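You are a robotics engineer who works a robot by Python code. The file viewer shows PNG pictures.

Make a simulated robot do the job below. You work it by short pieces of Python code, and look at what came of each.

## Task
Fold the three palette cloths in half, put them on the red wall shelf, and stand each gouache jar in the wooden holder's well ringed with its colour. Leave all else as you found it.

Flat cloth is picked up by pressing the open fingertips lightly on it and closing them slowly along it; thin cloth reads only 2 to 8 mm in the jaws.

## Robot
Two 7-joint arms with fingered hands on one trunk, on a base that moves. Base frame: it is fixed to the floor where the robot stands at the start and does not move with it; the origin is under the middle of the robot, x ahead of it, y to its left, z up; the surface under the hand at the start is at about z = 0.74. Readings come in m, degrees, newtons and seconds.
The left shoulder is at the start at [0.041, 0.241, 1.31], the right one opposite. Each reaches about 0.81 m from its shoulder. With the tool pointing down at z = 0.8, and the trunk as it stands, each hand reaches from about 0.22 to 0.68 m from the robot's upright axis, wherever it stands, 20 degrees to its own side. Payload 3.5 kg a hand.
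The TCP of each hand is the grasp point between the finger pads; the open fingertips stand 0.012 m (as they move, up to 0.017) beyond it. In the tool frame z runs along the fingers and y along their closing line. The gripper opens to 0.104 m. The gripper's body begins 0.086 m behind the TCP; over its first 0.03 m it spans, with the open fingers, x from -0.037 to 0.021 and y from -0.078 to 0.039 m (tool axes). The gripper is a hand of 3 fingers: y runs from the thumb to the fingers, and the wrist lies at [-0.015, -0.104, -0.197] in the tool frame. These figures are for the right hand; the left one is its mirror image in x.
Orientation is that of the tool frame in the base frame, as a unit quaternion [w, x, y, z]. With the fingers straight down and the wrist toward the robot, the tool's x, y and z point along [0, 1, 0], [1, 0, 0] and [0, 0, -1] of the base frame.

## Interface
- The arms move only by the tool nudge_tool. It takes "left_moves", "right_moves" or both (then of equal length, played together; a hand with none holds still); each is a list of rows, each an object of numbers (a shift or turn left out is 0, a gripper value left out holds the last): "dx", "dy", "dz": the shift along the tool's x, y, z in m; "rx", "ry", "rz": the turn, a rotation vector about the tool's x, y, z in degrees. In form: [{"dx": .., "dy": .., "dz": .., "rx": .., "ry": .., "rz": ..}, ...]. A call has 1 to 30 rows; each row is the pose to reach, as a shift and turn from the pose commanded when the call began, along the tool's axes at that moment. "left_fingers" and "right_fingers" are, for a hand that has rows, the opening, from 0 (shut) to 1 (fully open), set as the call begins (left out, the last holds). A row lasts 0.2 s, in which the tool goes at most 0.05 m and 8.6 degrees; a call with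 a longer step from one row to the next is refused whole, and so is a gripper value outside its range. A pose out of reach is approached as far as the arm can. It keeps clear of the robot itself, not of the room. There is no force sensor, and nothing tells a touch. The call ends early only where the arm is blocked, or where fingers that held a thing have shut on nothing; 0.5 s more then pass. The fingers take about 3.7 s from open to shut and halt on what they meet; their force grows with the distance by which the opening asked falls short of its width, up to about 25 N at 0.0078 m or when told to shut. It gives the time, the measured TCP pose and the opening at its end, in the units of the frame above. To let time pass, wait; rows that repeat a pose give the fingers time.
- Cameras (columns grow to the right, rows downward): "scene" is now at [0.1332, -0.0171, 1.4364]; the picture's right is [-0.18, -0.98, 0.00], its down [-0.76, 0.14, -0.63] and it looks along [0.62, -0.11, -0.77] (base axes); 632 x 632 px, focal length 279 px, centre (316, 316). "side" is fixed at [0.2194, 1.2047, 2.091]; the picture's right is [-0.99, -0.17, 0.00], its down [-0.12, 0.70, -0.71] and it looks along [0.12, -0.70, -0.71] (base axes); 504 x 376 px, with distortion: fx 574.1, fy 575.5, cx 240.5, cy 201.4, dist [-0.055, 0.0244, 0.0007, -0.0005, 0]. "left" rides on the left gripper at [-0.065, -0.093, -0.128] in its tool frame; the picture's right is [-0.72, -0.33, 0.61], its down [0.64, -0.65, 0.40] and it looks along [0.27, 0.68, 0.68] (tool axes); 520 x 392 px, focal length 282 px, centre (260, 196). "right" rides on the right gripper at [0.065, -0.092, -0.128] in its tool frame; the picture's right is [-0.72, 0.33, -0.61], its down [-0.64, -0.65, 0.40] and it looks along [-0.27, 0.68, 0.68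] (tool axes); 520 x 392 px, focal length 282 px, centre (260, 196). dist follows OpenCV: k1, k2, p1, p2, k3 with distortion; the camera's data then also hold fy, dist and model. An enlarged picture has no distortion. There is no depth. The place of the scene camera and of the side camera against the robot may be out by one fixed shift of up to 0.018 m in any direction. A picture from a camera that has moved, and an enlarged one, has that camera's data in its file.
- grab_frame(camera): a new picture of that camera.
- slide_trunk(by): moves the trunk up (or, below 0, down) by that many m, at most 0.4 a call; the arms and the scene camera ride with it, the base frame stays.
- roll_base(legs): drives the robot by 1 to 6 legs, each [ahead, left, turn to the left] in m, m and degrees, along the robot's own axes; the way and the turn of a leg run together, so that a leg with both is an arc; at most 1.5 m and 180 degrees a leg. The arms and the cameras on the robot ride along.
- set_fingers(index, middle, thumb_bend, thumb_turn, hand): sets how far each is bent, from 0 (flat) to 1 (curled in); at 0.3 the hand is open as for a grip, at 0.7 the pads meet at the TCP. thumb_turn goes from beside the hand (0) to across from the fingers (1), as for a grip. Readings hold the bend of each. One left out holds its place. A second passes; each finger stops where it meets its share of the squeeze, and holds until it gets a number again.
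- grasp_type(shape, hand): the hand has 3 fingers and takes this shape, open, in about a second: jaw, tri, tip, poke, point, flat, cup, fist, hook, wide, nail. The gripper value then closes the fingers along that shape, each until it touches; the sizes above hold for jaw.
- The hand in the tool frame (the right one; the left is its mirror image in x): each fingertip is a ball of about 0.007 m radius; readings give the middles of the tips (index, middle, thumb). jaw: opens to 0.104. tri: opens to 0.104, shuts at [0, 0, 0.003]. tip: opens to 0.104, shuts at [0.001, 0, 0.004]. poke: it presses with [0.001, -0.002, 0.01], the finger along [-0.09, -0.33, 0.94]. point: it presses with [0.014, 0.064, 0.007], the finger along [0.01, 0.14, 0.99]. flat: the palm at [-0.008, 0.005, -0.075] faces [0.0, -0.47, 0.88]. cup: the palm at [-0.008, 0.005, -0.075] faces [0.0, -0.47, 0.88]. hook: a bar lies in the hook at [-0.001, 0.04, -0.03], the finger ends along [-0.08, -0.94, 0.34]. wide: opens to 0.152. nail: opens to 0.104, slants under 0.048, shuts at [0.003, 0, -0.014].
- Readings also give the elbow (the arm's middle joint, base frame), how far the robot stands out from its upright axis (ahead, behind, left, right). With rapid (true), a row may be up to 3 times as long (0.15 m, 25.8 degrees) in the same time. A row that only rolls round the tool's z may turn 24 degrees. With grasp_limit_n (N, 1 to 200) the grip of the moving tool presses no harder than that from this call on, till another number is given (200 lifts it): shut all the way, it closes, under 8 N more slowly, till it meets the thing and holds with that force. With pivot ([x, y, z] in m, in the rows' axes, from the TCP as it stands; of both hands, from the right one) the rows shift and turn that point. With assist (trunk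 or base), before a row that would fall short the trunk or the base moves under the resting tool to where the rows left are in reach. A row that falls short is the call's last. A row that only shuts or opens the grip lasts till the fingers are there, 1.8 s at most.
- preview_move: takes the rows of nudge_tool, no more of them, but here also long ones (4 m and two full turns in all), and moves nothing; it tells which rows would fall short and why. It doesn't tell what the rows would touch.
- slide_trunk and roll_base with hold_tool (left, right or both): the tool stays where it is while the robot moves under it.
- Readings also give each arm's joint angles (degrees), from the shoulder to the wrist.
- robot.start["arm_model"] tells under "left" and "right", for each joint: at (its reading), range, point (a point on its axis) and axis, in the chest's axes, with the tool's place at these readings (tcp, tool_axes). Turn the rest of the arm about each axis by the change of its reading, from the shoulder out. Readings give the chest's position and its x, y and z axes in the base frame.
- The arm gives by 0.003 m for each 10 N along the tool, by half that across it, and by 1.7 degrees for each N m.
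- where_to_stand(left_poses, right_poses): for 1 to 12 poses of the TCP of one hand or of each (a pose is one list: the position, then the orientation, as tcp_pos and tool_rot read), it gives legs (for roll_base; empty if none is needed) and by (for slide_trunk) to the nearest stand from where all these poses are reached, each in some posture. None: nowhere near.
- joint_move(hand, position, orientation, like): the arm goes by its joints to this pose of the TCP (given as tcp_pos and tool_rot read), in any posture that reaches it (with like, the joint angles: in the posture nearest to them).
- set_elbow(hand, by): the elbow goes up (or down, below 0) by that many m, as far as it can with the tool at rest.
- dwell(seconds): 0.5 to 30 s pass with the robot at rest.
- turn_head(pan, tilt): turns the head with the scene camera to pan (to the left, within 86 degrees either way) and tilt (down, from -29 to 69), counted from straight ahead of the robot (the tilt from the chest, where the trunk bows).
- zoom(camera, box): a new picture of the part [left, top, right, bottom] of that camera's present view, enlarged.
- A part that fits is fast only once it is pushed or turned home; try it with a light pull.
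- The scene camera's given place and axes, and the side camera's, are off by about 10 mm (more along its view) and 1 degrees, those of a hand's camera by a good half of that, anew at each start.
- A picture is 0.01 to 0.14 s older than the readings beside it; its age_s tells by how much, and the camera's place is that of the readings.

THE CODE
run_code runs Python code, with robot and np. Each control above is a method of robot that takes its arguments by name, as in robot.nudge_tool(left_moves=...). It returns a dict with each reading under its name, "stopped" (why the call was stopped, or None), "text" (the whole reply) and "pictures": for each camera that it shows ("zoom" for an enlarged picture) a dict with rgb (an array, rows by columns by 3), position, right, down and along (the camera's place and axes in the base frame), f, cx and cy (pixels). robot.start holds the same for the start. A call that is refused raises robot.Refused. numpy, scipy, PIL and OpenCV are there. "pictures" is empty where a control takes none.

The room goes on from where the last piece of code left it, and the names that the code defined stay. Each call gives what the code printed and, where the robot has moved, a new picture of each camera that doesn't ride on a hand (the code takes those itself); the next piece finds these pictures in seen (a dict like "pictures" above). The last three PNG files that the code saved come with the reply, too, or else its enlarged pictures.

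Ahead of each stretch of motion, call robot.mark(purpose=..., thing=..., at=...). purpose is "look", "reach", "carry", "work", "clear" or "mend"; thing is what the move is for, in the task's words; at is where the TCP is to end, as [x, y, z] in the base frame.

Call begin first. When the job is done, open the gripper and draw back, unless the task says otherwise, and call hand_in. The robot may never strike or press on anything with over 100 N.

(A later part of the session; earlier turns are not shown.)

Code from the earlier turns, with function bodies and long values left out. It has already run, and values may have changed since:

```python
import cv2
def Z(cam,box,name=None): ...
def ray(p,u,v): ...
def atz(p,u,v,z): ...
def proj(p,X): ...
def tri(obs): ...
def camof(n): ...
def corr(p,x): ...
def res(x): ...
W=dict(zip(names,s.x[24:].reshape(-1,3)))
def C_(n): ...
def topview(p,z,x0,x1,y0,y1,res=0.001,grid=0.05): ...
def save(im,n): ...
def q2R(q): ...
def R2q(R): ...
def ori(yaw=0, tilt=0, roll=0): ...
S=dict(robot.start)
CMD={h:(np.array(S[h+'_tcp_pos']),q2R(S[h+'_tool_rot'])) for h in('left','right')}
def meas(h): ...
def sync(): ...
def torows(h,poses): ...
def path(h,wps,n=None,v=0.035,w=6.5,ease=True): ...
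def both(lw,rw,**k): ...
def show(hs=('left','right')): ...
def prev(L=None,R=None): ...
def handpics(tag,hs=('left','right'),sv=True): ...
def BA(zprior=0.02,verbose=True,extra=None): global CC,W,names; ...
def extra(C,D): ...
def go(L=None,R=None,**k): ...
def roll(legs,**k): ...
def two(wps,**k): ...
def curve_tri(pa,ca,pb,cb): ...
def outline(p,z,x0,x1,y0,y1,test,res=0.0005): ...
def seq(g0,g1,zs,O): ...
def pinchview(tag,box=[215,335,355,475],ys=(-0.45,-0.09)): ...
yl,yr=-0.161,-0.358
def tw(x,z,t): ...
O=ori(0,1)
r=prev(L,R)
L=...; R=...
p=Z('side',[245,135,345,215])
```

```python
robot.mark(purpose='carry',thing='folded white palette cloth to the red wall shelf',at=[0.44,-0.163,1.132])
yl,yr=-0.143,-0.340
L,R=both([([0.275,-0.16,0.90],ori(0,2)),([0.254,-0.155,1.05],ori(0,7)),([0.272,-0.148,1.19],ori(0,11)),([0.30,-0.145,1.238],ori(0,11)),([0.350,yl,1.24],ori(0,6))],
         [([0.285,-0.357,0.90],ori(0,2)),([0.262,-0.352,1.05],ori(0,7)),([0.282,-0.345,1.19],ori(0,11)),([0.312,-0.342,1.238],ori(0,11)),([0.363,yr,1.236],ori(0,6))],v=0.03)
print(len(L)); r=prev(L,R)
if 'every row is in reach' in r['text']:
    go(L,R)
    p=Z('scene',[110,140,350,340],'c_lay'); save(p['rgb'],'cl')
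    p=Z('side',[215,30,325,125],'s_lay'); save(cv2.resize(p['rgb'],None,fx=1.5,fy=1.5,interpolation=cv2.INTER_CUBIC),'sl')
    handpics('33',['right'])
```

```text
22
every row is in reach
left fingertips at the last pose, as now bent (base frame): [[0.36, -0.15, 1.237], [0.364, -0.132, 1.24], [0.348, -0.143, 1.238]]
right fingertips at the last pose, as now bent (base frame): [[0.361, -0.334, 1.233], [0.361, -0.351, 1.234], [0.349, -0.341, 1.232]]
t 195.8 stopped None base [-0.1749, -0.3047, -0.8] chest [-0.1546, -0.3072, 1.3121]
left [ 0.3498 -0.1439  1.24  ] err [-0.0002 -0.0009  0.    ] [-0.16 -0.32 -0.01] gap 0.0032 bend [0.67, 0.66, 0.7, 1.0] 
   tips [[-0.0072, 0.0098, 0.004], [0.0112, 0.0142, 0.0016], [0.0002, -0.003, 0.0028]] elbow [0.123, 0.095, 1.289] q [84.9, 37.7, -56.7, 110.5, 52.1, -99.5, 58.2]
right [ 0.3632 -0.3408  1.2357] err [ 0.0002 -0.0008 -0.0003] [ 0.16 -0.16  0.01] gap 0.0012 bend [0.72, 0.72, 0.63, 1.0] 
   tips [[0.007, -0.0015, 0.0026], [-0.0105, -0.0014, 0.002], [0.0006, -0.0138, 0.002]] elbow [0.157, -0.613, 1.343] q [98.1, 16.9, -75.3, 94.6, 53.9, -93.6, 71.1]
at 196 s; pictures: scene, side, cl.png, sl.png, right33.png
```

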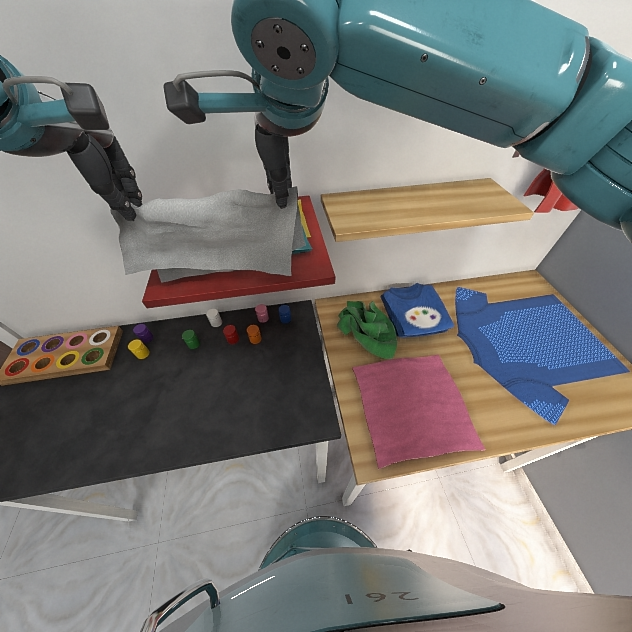

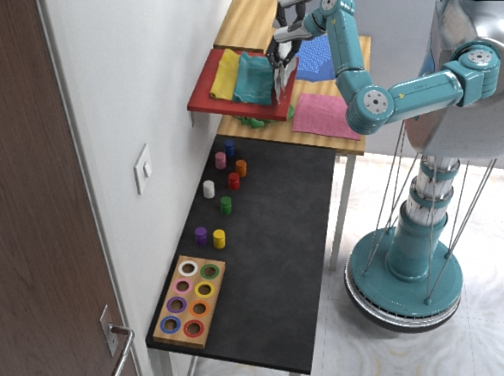

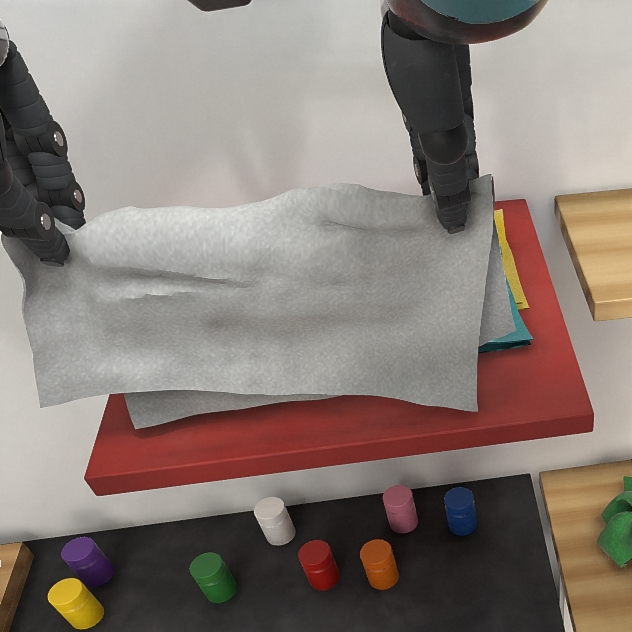

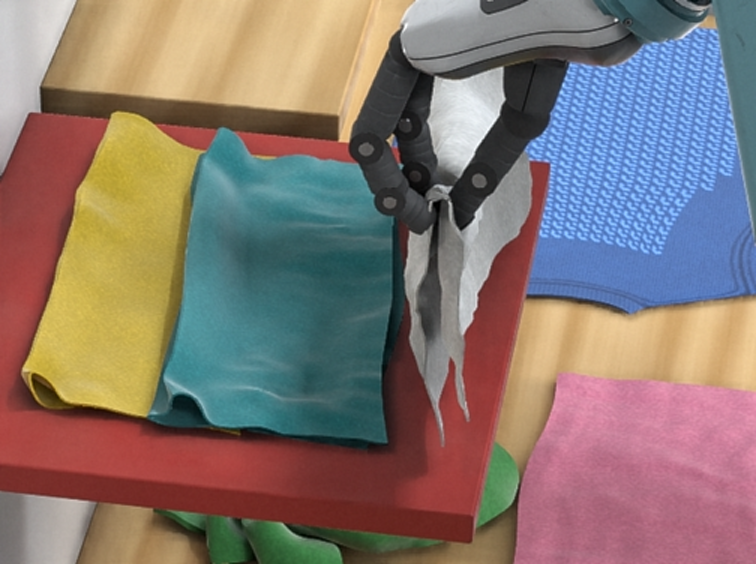

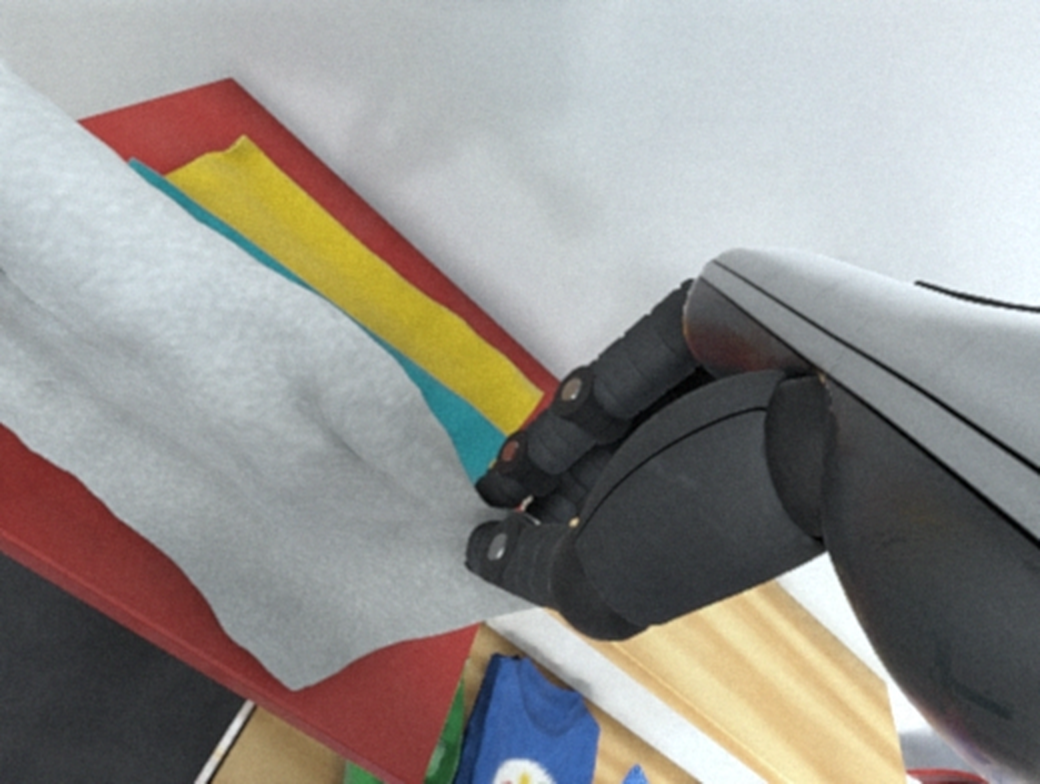

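```python
print(yl,yr)
print(meas('left'),meas('right'))
print({k:np.round(v,4) for k,v in W.items()})
Z('scene',[130,120,350,340],'c_w0')
Z('side',[198,30,298,125],'s_w0')
```

```text
-0.143 -0.34
(array([ 0.3498, -0.1439,  1.24  ]), Rotation.from_matrix(array([[ 0.0002,  0.9939,  0.1101],
                            [ 1.    ,  0.0002, -0.0028],
                            [-0.0028,  0.1101, -0.9939]]))) (array([ 0.3632, -0.3408,  1.2357]), Rotation.from_matrix(array([[-0.0002,  0.9942,  0.1073],
                            [ 1.    , -0.0002,  0.0028],
                            [ 0.0028,  0.1073, -0.9942]])))
{'y_fl': array([0.4439, 0.147 , 0.7474]), 'y_fr': array([ 0.4351, -0.1016,  0.747 ]), 'y_nl': array([0.1909, 0.1579, 0.7466]), 'y_nr': array([ 0.1838, -0.0918,  0.747 ]), 'w_nr': array([0.1868, 0.1952, 0.7472]), 'w_fr': array([0.4403, 0.1857, 0.747 ]), 't_fl': array([ 0.4396, -0.139 ,  0.7469]), 't_fr': array([ 0.4319, -0.3887,  0.747 ]), 'j_yellow': array([0.4909, 0.097 , 0.7929]), 'j_purple': array([0.5469, 0.0955, 0.7931]), 'j_green': array([ 0.4975, -0.0447,  0.7929]), 'j_white': array([ 0.5671, -0.1075,  0.7929]), 'j_red': array([ 0.4937, -0.1587,  0.7929]), 'h_blue': array([0.5601, 0.4134, 0.7679]), 'h_purple': array([0.5592, 0.3491, 0.7679]), 'h_pink': array([0.5585, 0.2849, 0.7679]), 'h_white': array([0.5577, 0.2208, 0.7678]), 'h_green': array([0.4934, 0.2213, 0.7678]), 'h_red': array([0.4958, 0.4141, 0.7678]), 'hc_fl': array([0.5966, 0.4548, 0.7679]), 'hc_fr': array([0.5932, 0.1783, 0.7678]), 'hc_nl': array([0.4609, 0.4561, 0.7679]), 'sh_fl': array([ 0.6167, -0.1017,  1.1016]), 'sh_fr': array([ 0.6125, -0.4214,  1.1015]), 'sh_nl': array([ 0.3287, -0.0983,  1.1014]), 'sh_nr': array([ 0.3247, -0.4175,  1.1014]), 'w_fl': array([0.4466, 0.4356, 0.7465]), 'h_yellow':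 array([0.4943, 0.2857, 0.7678]), 'h_orange': array([0.4951, 0.3498, 0.7678]), 'j_orange': array([ 0.4807, -0.2257,  0.793 ]), 'j_pink': array([ 0.5576, -0.2532,  0.793 ]), 'j_blue': array([ 0.5407, -0.3224,  0.793 ])}
at 196 s; pictures: 343_zoom.png, 344_zoom.png
```

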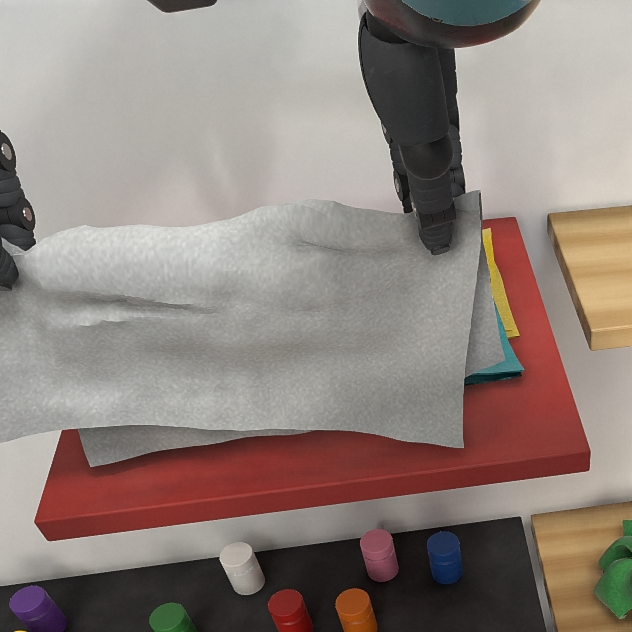

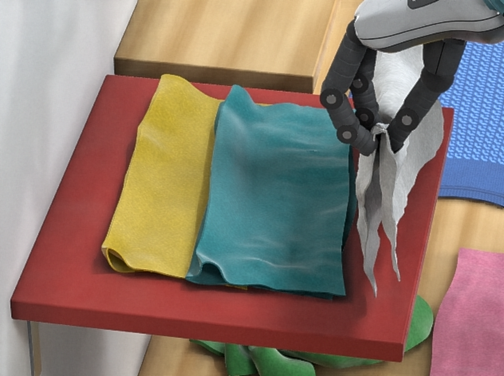

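```python
import dis
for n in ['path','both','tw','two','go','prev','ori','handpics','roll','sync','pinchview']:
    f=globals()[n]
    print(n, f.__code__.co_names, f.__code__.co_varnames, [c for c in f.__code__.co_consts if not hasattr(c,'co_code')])
print(CMD)
print(tw(0.35,1.2,5))
print(S.keys())
```

```text
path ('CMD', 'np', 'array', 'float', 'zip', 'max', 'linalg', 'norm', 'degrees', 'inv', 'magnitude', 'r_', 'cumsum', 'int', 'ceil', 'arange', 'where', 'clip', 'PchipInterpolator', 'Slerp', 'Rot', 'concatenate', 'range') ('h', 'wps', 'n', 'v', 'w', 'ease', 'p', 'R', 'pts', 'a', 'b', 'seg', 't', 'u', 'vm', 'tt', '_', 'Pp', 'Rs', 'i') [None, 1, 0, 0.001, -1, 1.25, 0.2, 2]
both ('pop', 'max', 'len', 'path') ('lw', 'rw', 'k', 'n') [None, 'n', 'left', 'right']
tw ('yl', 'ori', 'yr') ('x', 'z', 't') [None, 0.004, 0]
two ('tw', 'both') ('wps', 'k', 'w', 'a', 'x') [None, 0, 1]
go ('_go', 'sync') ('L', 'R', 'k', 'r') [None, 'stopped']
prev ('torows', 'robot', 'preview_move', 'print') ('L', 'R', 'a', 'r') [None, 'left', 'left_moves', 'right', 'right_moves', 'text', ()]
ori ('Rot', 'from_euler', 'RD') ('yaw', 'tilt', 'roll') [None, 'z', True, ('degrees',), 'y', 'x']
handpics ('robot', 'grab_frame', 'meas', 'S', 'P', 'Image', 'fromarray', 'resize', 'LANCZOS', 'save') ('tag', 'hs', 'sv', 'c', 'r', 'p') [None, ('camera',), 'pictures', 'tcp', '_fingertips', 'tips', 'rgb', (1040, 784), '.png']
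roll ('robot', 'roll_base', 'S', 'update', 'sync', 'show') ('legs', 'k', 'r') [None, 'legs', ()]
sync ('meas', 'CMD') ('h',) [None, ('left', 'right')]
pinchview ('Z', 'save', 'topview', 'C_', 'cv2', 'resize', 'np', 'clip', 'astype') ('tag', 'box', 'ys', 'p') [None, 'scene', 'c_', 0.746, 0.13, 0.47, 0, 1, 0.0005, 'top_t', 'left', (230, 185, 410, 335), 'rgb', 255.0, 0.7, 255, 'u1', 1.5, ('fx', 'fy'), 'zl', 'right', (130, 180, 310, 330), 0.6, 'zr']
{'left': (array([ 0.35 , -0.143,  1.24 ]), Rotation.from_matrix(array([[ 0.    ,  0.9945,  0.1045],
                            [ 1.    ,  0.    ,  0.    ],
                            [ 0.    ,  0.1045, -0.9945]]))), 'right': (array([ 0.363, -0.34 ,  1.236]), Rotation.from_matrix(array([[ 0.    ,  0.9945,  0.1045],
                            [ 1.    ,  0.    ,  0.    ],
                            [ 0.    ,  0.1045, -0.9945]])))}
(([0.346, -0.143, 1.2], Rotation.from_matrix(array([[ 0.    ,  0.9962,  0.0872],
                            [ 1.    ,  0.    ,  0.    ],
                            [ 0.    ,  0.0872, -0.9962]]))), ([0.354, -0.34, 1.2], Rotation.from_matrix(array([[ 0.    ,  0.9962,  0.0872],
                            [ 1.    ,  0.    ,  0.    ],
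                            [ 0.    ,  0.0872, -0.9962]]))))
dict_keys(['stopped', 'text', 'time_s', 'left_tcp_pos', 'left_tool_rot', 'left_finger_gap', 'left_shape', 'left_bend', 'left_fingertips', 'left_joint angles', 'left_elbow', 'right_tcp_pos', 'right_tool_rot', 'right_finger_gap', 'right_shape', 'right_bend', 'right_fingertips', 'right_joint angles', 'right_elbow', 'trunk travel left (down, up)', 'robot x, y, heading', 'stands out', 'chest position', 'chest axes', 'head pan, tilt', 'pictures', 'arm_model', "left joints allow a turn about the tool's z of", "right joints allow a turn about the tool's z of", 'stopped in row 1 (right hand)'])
at 196 s; pictures: none, as the robot has not moved
```

```python
handpics('w0',sv=True)
c=C_('c_w0'); 
def atx(p,u,v,x):
    a=atz(p,u,v,1.0); o=np.array(p['position']); d=a-o
    return o+d*(x-o[0])/d[0]
for n,(u,v),xs in [('nr',(463,447),(0.32,0.33,0.34,0.35)),('fr',(503,363),(0.35,0.36,0.37,0.38)),('fl',(90,467),(0.34,0.35)),('ridge_r',(480,191),(0.36,0.37))]:
    for x in xs: print(n,np.round(atx(c,u,v,x),3))
s=C_('s_w0')
print(np.round(tri([(c,90,467),(s,377,298)]) [0],3) if isinstance(tri([(c,90,467),(s,377,298)]),tuple) else tri([(c,90,467),(s,377,298)]))
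Z('scene',[80,130,260,310],'c_w0b')
```

```text
nr [ 0.32  -0.342  1.122]
nr [ 0.33  -0.343  1.113]
nr [ 0.34  -0.343  1.104]
nr [ 0.35  -0.344  1.095]
fr [ 0.35  -0.371  1.153]
fr [ 0.36  -0.372  1.146]
fr [ 0.37  -0.374  1.139]
fr [ 0.38  -0.375  1.131]
fl [ 0.34  -0.137  1.126]
fl [ 0.35  -0.132  1.117]
ridge_r [ 0.36  -0.366  1.247]
ridge_r [ 0.37  -0.367  1.242]
[ 0.351 -0.131  1.116]
at 196 s; pictures: leftw0.png, rightw0.png
```

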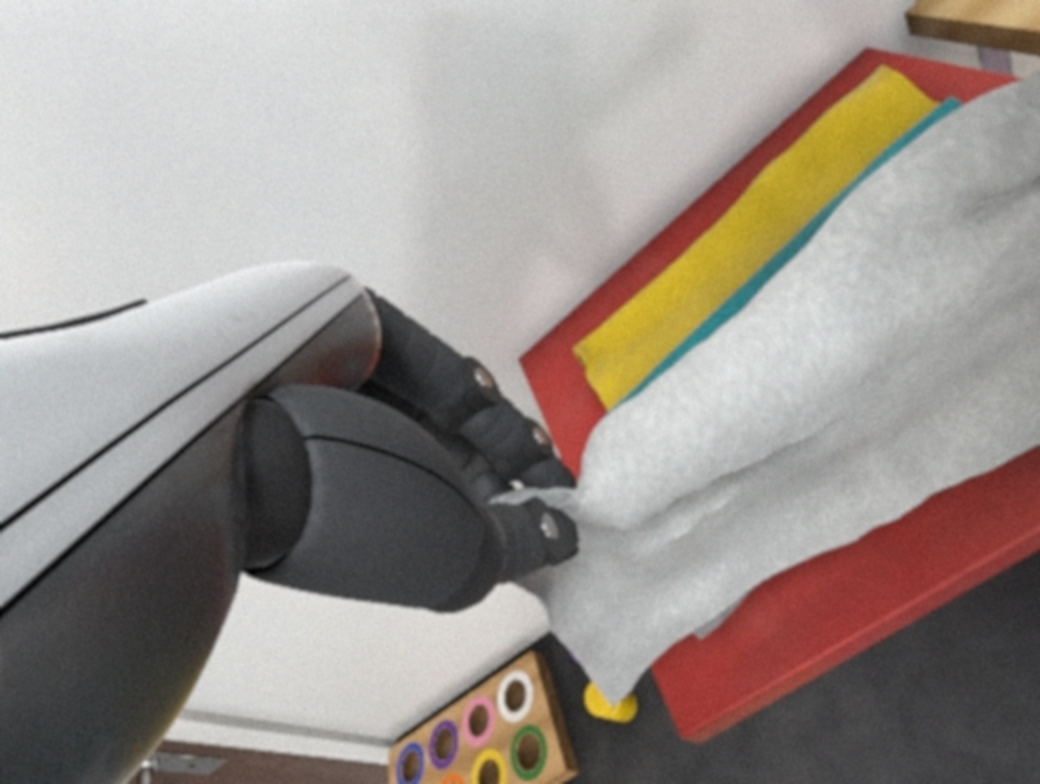

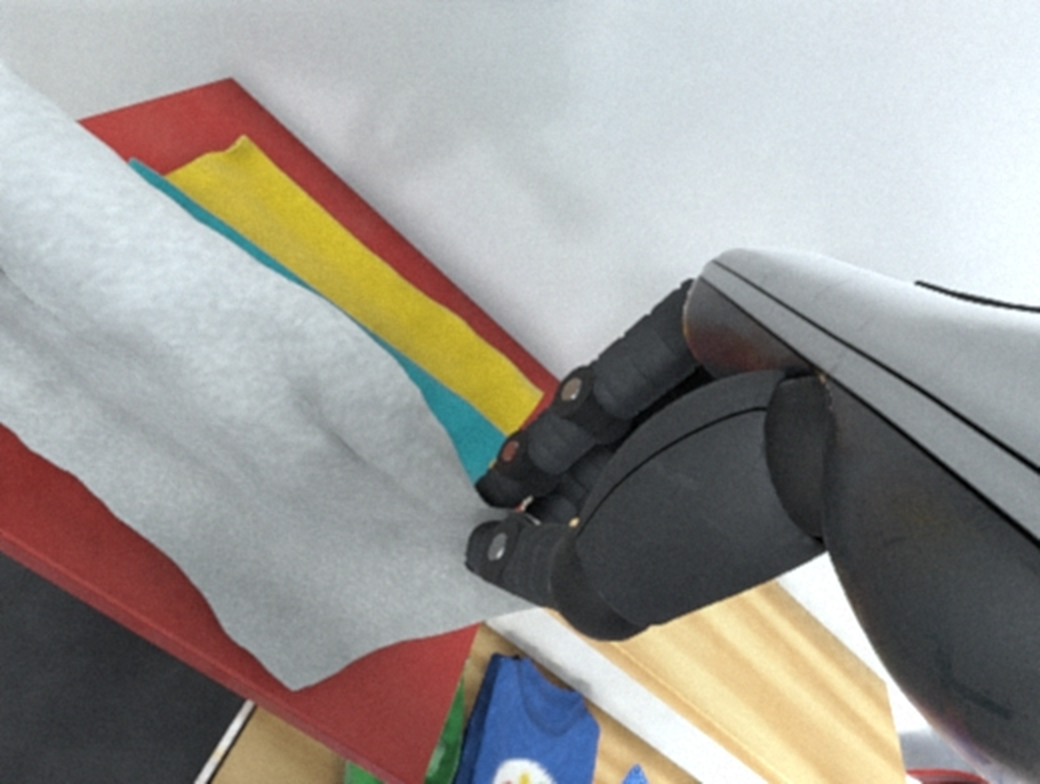

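```python
robot.mark(purpose='carry',thing='white palette cloth',at=[0.44,-0.255,1.132])
lw=[([0.356,-0.143,1.225],ori(0,6)),([0.366,-0.148,1.20],ori(0,5)),([0.385,-0.155,1.175],ori(0,3.5))]
rw=[([0.360,-0.340,1.221],ori(0,6)),([0.363,-0.345,1.196],ori(0,5)),([0.395,-0.352,1.177],ori(0,3.5))]
L,R=both(lw,rw,v=0.014)
print(len(L))
go(L,R)
Z('scene',[130,140,330,340],'c_w1')
Z('side',[198,35,298,125],'s_w1')
```

```text
9
t 198.5 stopped None base [-0.1749, -0.3047, -0.8] chest [-0.1544, -0.3073, 1.3116]
left [ 0.3845 -0.155   1.1747] err [-0.0005  0.     -0.0003] [-0.08 -0.15 -0.  ] gap 0.0032 bend [0.67, 0.66, 0.7, 1.0] 
   tips [[-0.0072, 0.0098, 0.004], [0.0112, 0.0142, 0.0016], [0.0002, -0.003, 0.0028]] elbow [0.129, 0.079, 1.26] q [79.2, 34.4, -60.5, 102.2, 46.6, -91.8, 55.8]
right [ 0.3953 -0.3523  1.1766] err [ 0.0003 -0.0003 -0.0004] [ 0.16 -0.23  0.  ] gap 0.0012 bend [0.72, 0.72, 0.64, 1.0] 
   tips [[0.007, -0.0015, 0.0026], [-0.0105, -0.0014, 0.002], [0.0006, -0.0138, 0.002]] elbow [0.158, -0.615, 1.313] q [92.8, 17.4, -78.7, 88.3, 51.2, -85.8, 67.7]
at 199 s; pictures: scene, side, 349_zoom.png, 350_zoom.png
```

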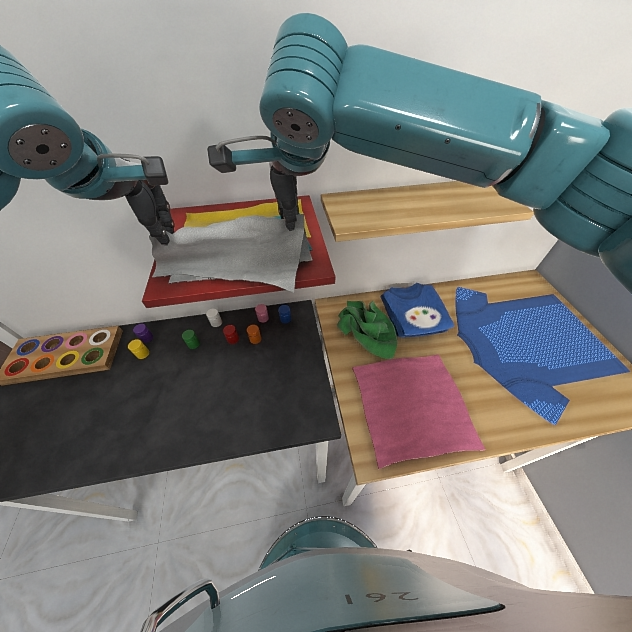

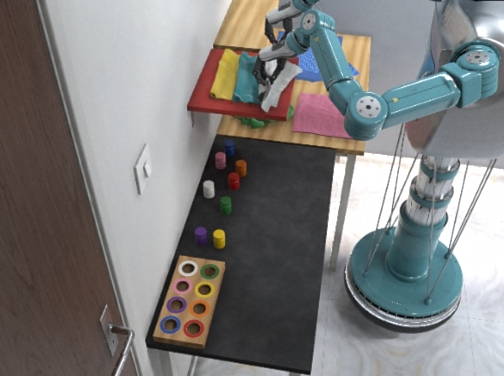

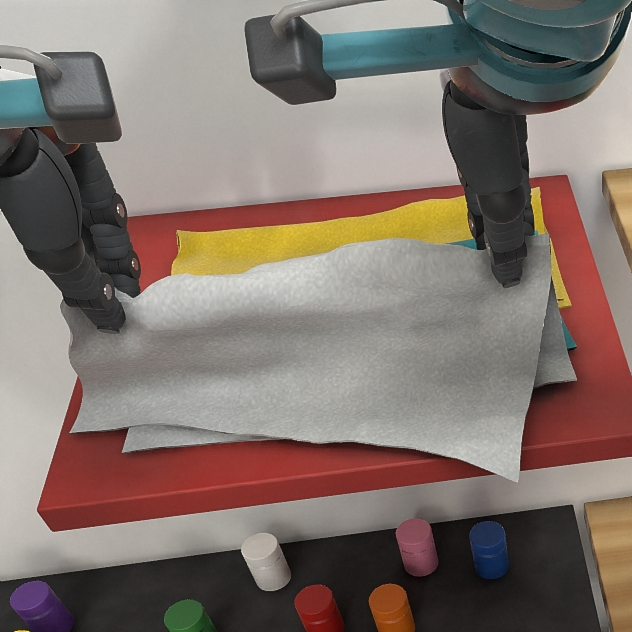

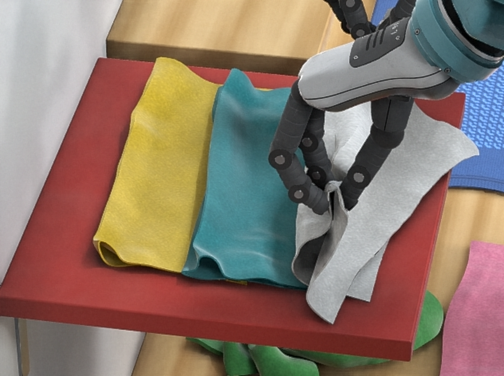

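```python
c=C_('c_w1'); s=C_('s_w1')
print('fl',tri([(c,123,452),(s,370,301)]))
print('nl',tri([(c,70,432),(s,333,324)]))
print('nr',tri([(c,518,482),(s,479,155)]))
for z in (1.102,1.11,1.12,1.13): print('fr',z,np.round(atz(c,576,380,z),3))
handpics('w1')
```

```text
fl (array([ 0.3613, -0.1369,  1.1039]), [0.0002, 0.0002])
nl (array([ 0.3828, -0.1061,  1.1044]), [0.0003, 0.0003])
nr (array([ 0.3056, -0.3427,  1.0962]), [0.0001, 0.0001])
fr 1.102 [ 0.375 -0.386  1.102]
fr 1.11 [ 0.365 -0.385  1.11 ]
fr 1.12 [ 0.353 -0.383  1.12 ]
fr 1.13 [ 0.341 -0.381  1.13 ]
at 199 s; pictures: leftw1.png, rightw1.png
```

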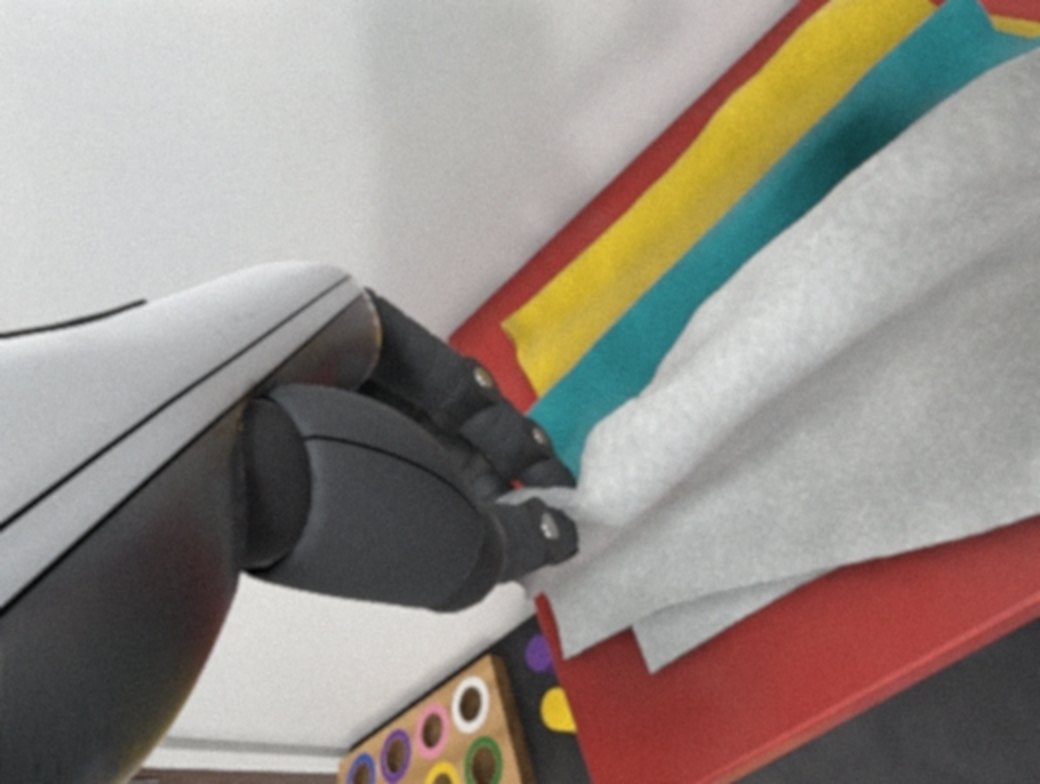

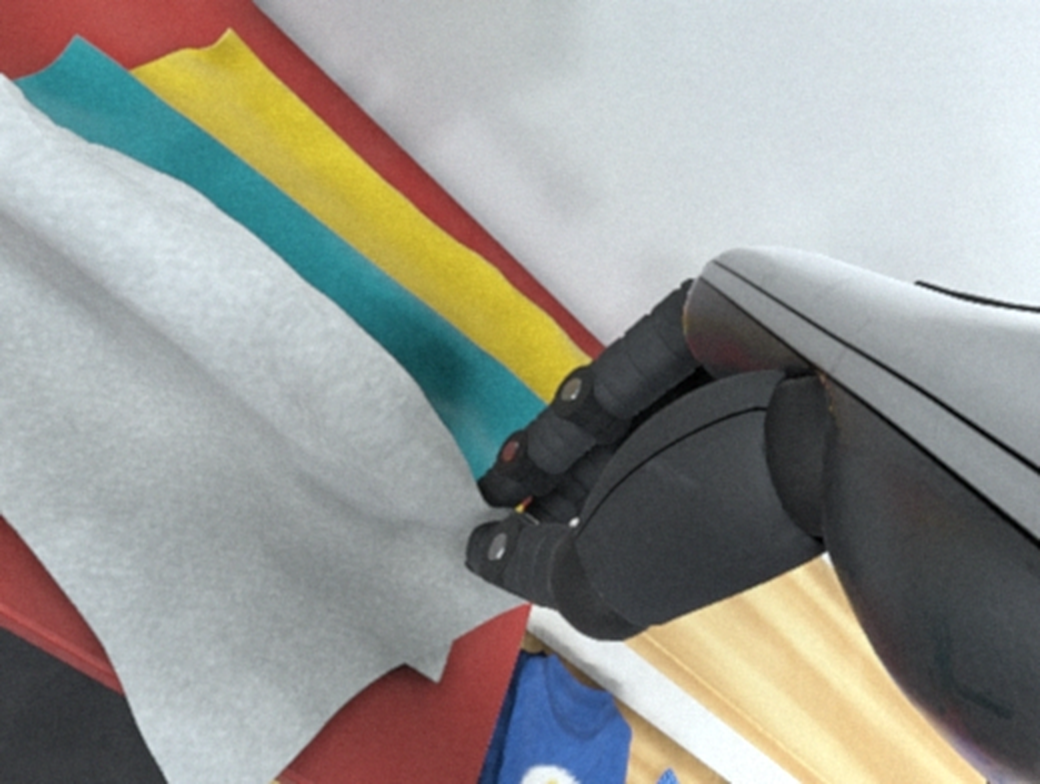

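```python
lw=[([0.372,-0.159,1.187],ori(0,3.5)),([0.357,-0.164,1.184],ori(0,3.5)),([0.358,-0.166,1.166],ori(0,3))]
rw=[([0.396,-0.355,1.183],ori(0,3.5)),([0.400,-0.357,1.184],ori(0,3.5)),([0.415,-0.357,1.175],ori(0,3))]
L,R=both(lw,rw,v=0.009)
print(len(L))
go(L,R,quiet=True)
Z('scene',[130,140,330,340],'c_w2')
Z('side',[198,35,298,125],'s_w2')
```

```text
9
at 201 s; pictures: scene, side, 355_zoom.png, 356_zoom.png
```

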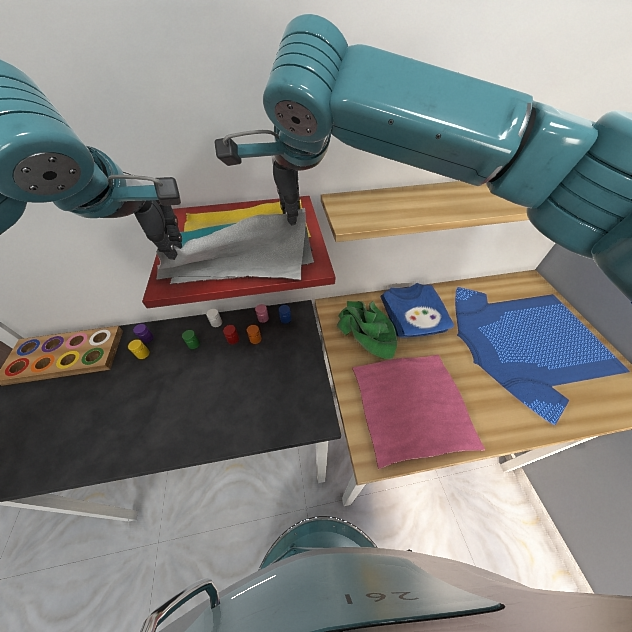

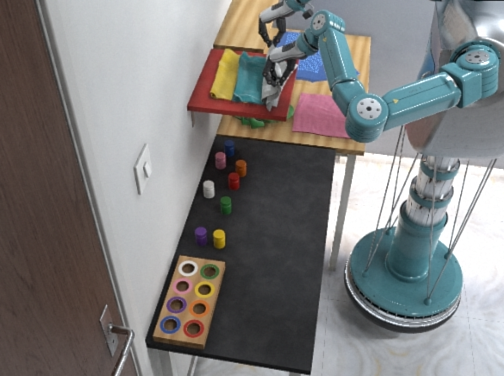

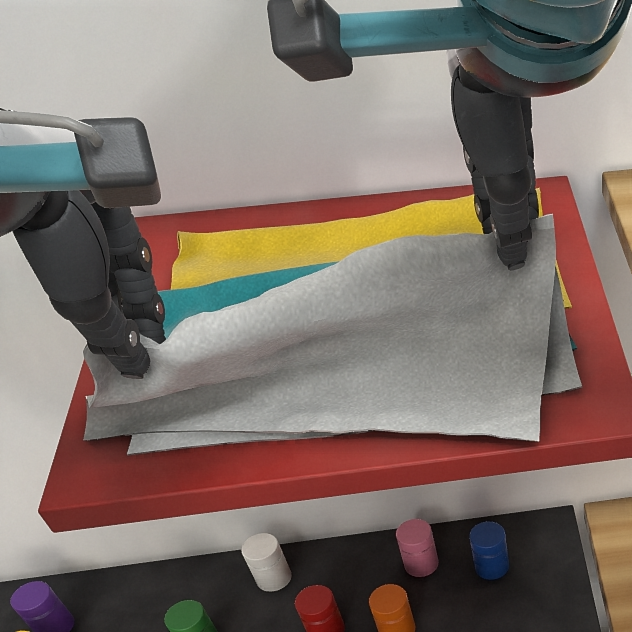

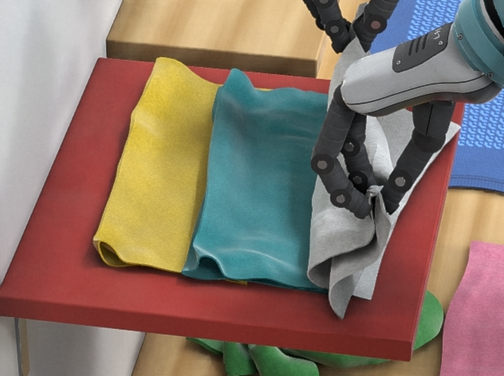

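```python
lw=[([0.348,-0.168,1.186],ori(0,3)),([0.337,-0.171,1.190],ori(0,3)),([0.340,-0.171,1.172],ori(0,3)),([0.362,-0.168,1.158],ori(0,2.5))]
rw=[([0.413,-0.356,1.178],ori(0,3)),([0.412,-0.356,1.180],ori(0,3)),([0.414,-0.356,1.175],ori(0,3)),([0.428,-0.356,1.163],ori(0,2.5))]
L,R=both(lw,rw,v=0.010)
print(len(L))
go(L,R,quiet=True)
Z('scene',[130,140,330,340],'c_w3')
Z('side',[198,35,298,125],'s_w3')
```

```text
11
at 203 s; pictures: scene, side, 359_zoom.png, 360_zoom.png
```

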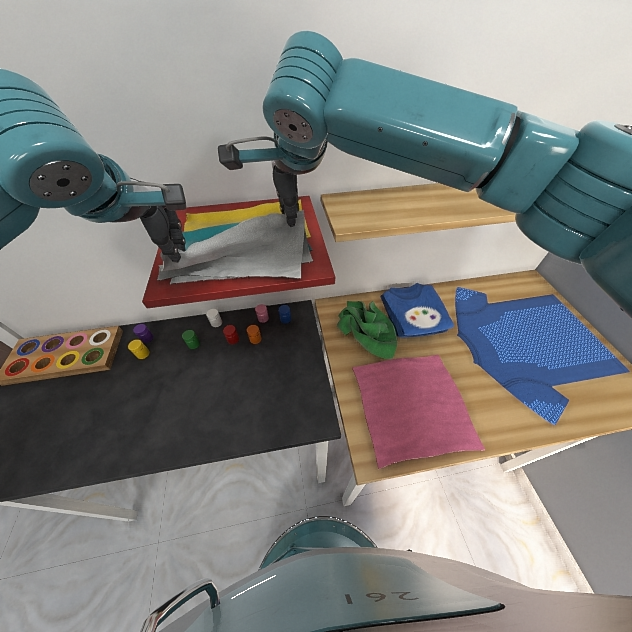

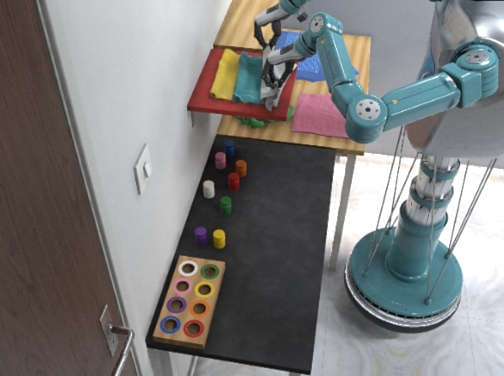

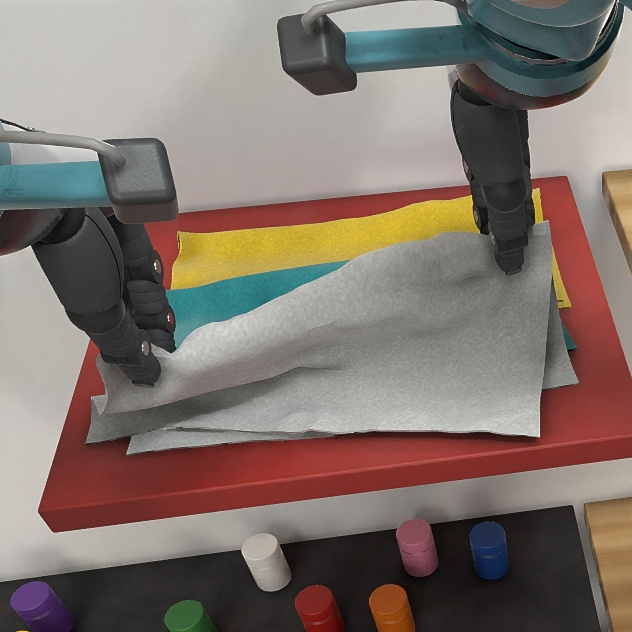

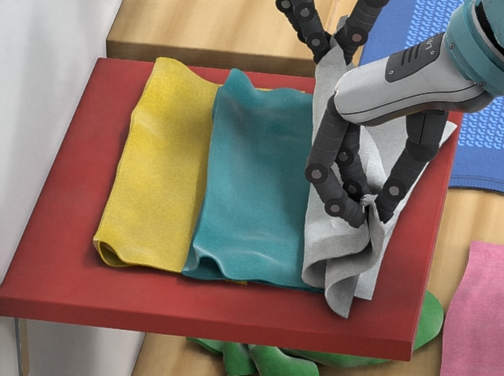

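```python
lw=[([0.405,-0.166,1.150],ori(0,2)),([0.449,-0.163,1.137],ori(0,1))]
rw=[([0.450,-0.358,1.152],ori(0,2)),([0.472,-0.359,1.140],ori(0,1))]
L,R=both(lw,rw,v=0.018)
print(len(L))
go(L,R,quiet=False)
Z('scene',[130,140,330,340],'c_w4')
Z('side',[198,35,298,125],'s_w4')
```

```text
8
t 205.0 stopped None base [-0.1749, -0.3047, -0.8] chest [-0.1545, -0.3072, 1.3126]
left [ 0.4485 -0.1635  1.1377] err [-0.0005 -0.0005  0.0007] [ 0.24 -0.22  0.  ] gap 0.0032 bend [0.67, 0.66, 0.7, 1.0] 
   tips [[-0.0072, 0.0098, 0.004], [0.0112, 0.0142, 0.0016], [0.0002, -0.003, 0.0028]] elbow [0.147, 0.039, 1.2579] q [79.8, 26.2, -64.0, 80.9, 45.3, -81.8, 47.8]
right [ 0.4723 -0.3593  1.1395] err [ 0.0003 -0.0003 -0.0005] [0.24 0.11 0.  ] gap 0.0012 bend [0.72, 0.72, 0.64, 1.0] 
   tips [[0.0063, -0.0007, 0.0031], [-0.0105, -0.0014, 0.002], [0.0006, -0.0138, 0.002]] elbow [0.164, -0.567, 1.3] q [90.0, 8.3, -78.0, 59.7, 52.1, -73.6, 52.0]
at 205 s; pictures: scene, side, 363_zoom.png, 364_zoom.png
```

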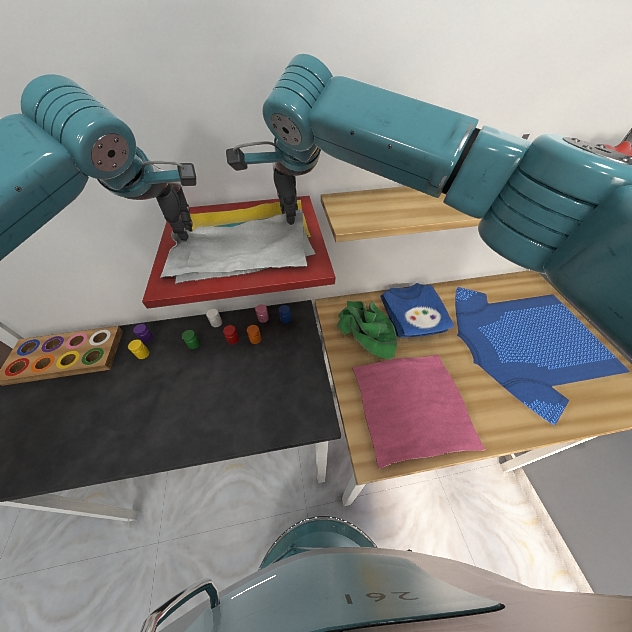

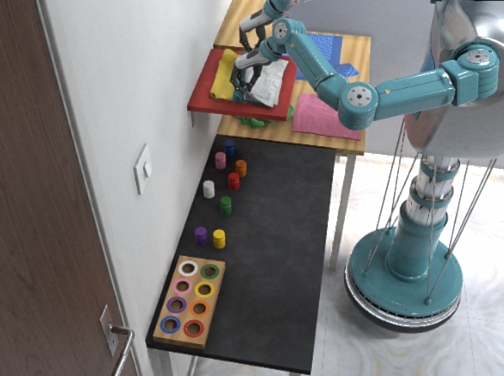

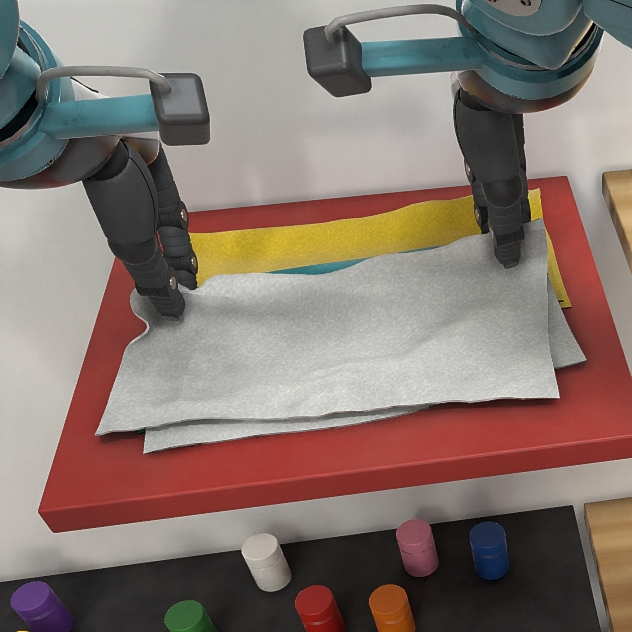

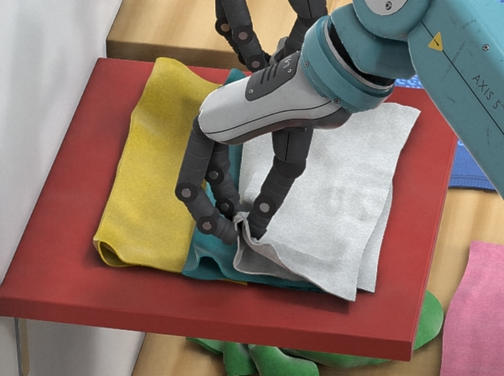

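```python
c=C_('c_w4'); s=C_('s_w4')
print('fl',tri([(c,143,453),(s,374,292)]))
print('nl',tri([(c,95,435),(s,355,301)]))
print('nr',tri([(c,559,398),(s,420,109)]))
for z in (1.102,1.11): print('fr',z,np.round(atz(c,586,361,z),3))
save(topview(c,1.106,0.30,0.63,-0.45,-0.07,0.0005),'top_s')
```

```text
fl (array([ 0.3597, -0.1471,  1.1041]), [0.0001, 0.0001])
nl (array([ 0.3702, -0.124 ,  1.1119]), [0.0001, 0.0001])
nr (array([ 0.3537, -0.3733,  1.1108]), [0.001, 0.001])
fr 1.102 [ 0.392 -0.395  1.102]
fr 1.11 [ 0.382 -0.393  1.11 ]
at 205 s; pictures: top_s.png
```

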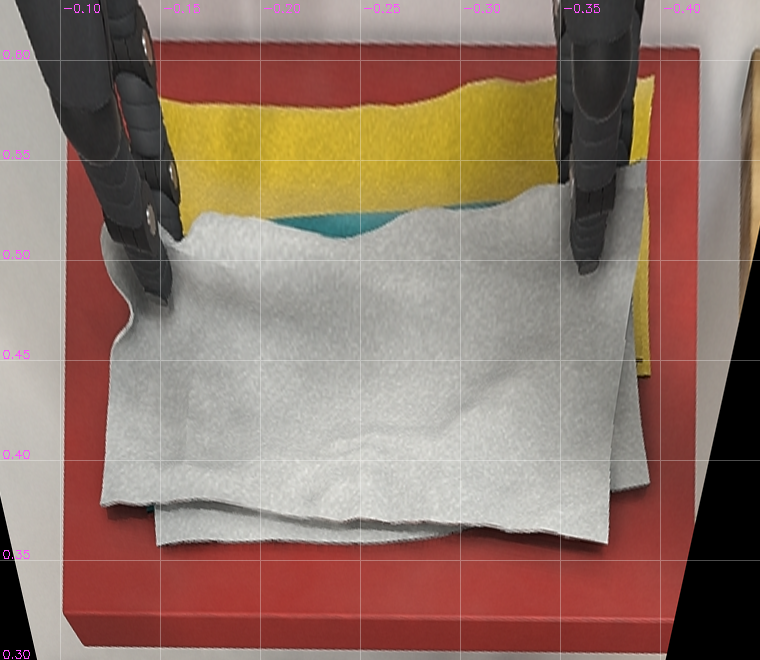

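```python
robot.mark(purpose='work',thing='white palette cloth (line up its top layer)',at=[0.495,-0.359,1.131])
r=robot.set_fingers(index=0.42,middle=0.42,hand='right'); S.update(r); show(('right',))
Z('scene',[200,170,330,300],'c_w5')
Z('side',[218,40,298,110],'s_w5')
handpics('w5',hs=('right',))
```

```text
t 206.3 stopped None base [-0.1749, -0.3047, -0.8] chest [-0.1546, -0.3073, 1.3126]
right [ 0.472  -0.3595  1.1395] err [-0.     -0.0005 -0.0005] [0.16 0.03 0.  ] gap 0.0036 bend [0.61, 0.68, 0.66, 1.0] 
   tips [[0.005, 0.0131, 0.0066], [-0.0098, 0.0121, 0.0035], [0.0019, -0.0036, -0.0019]] elbow [0.164, -0.5679, 1.3] q [90.0, 8.4, -78.1, 59.9, 52.0, -73.6, 52.1]
at 206 s; pictures: scene, side, rightw5.png
```

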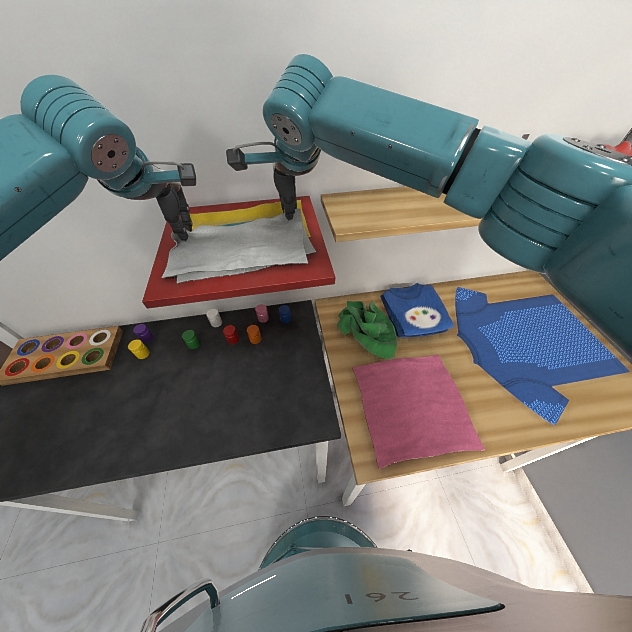

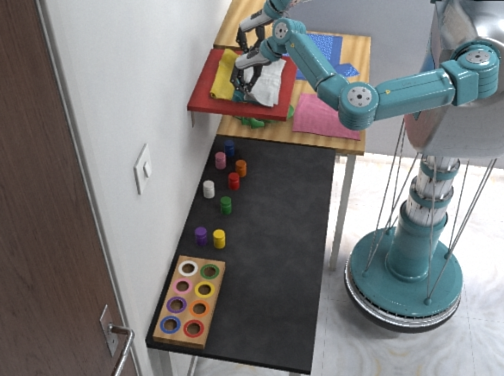

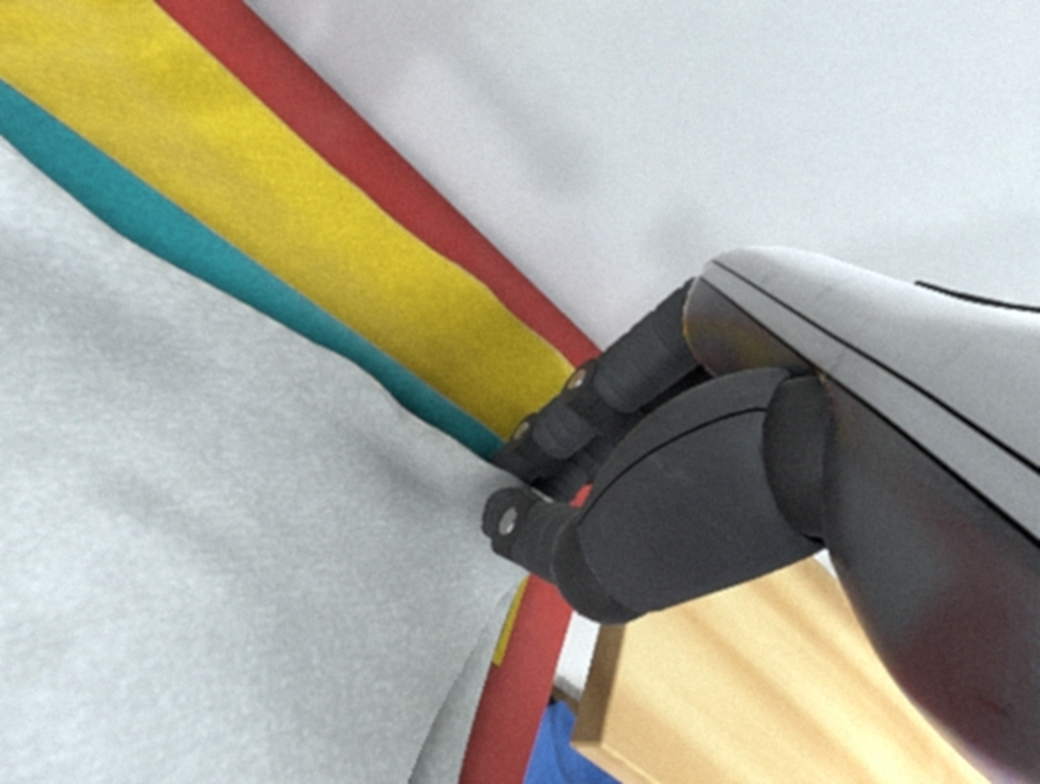

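```python
r=robot.grab_frame(camera='right'); print(r['text'][:1500])
c=Z('scene',[130,140,330,340],'c_w5')
Z('side',[198,35,298,125],'s_w5')
```

```text
taken
at 207 s; pictures: 372_zoom.png, 373_zoom.png
```

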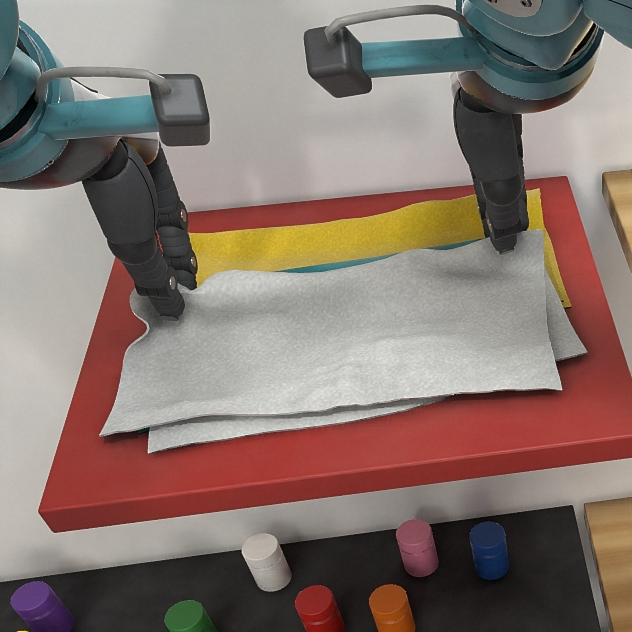

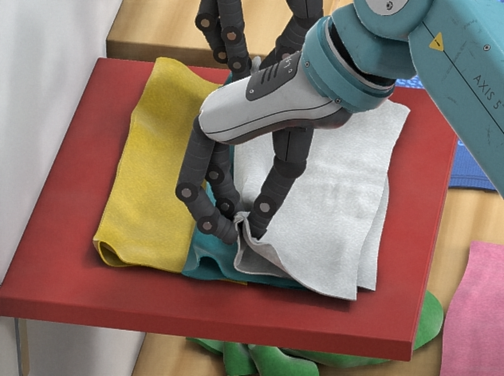

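```python
Rr=path('right',[([0.478,-0.359,1.150],ori(0,8)),([0.484,-0.359,1.152],ori(0,16)),([0.484,-0.359,1.139],ori(0,18))],n=10)
go(None,Rr,rf=0.55)
c=Z('scene',[200,170,330,300],'c_w6')
handpics('w6',hs=('right',),sv=False)
Z('right',[130,150,400,392],'rightw6z')
Z('side',[218,40,298,110],'s_w6')
```

```text
t 209.2 stopped None base [-0.1749, -0.3047, -0.8] chest [-0.1547, -0.3073, 1.313]
right [ 0.4837 -0.3595  1.1394] err [-0.0003 -0.0005  0.0004] [0.23 0.02 0.12] gap 0.0572 bend [0.48, 0.48, 0.48, 1.0] 
   tips [[0.0061, 0.0356, 0.0041], [-0.0111, 0.0355, 0.004], [0.0001, -0.0365, 0.0033]] elbow [0.159, -0.602, 1.282] q [87.0, 14.9, -83.4, 76.0, 33.0, -67.6, 69.0]
at 209 s; pictures: scene, side, 375_zoom.png, 377_zoom.png, 378_zoom.png
```

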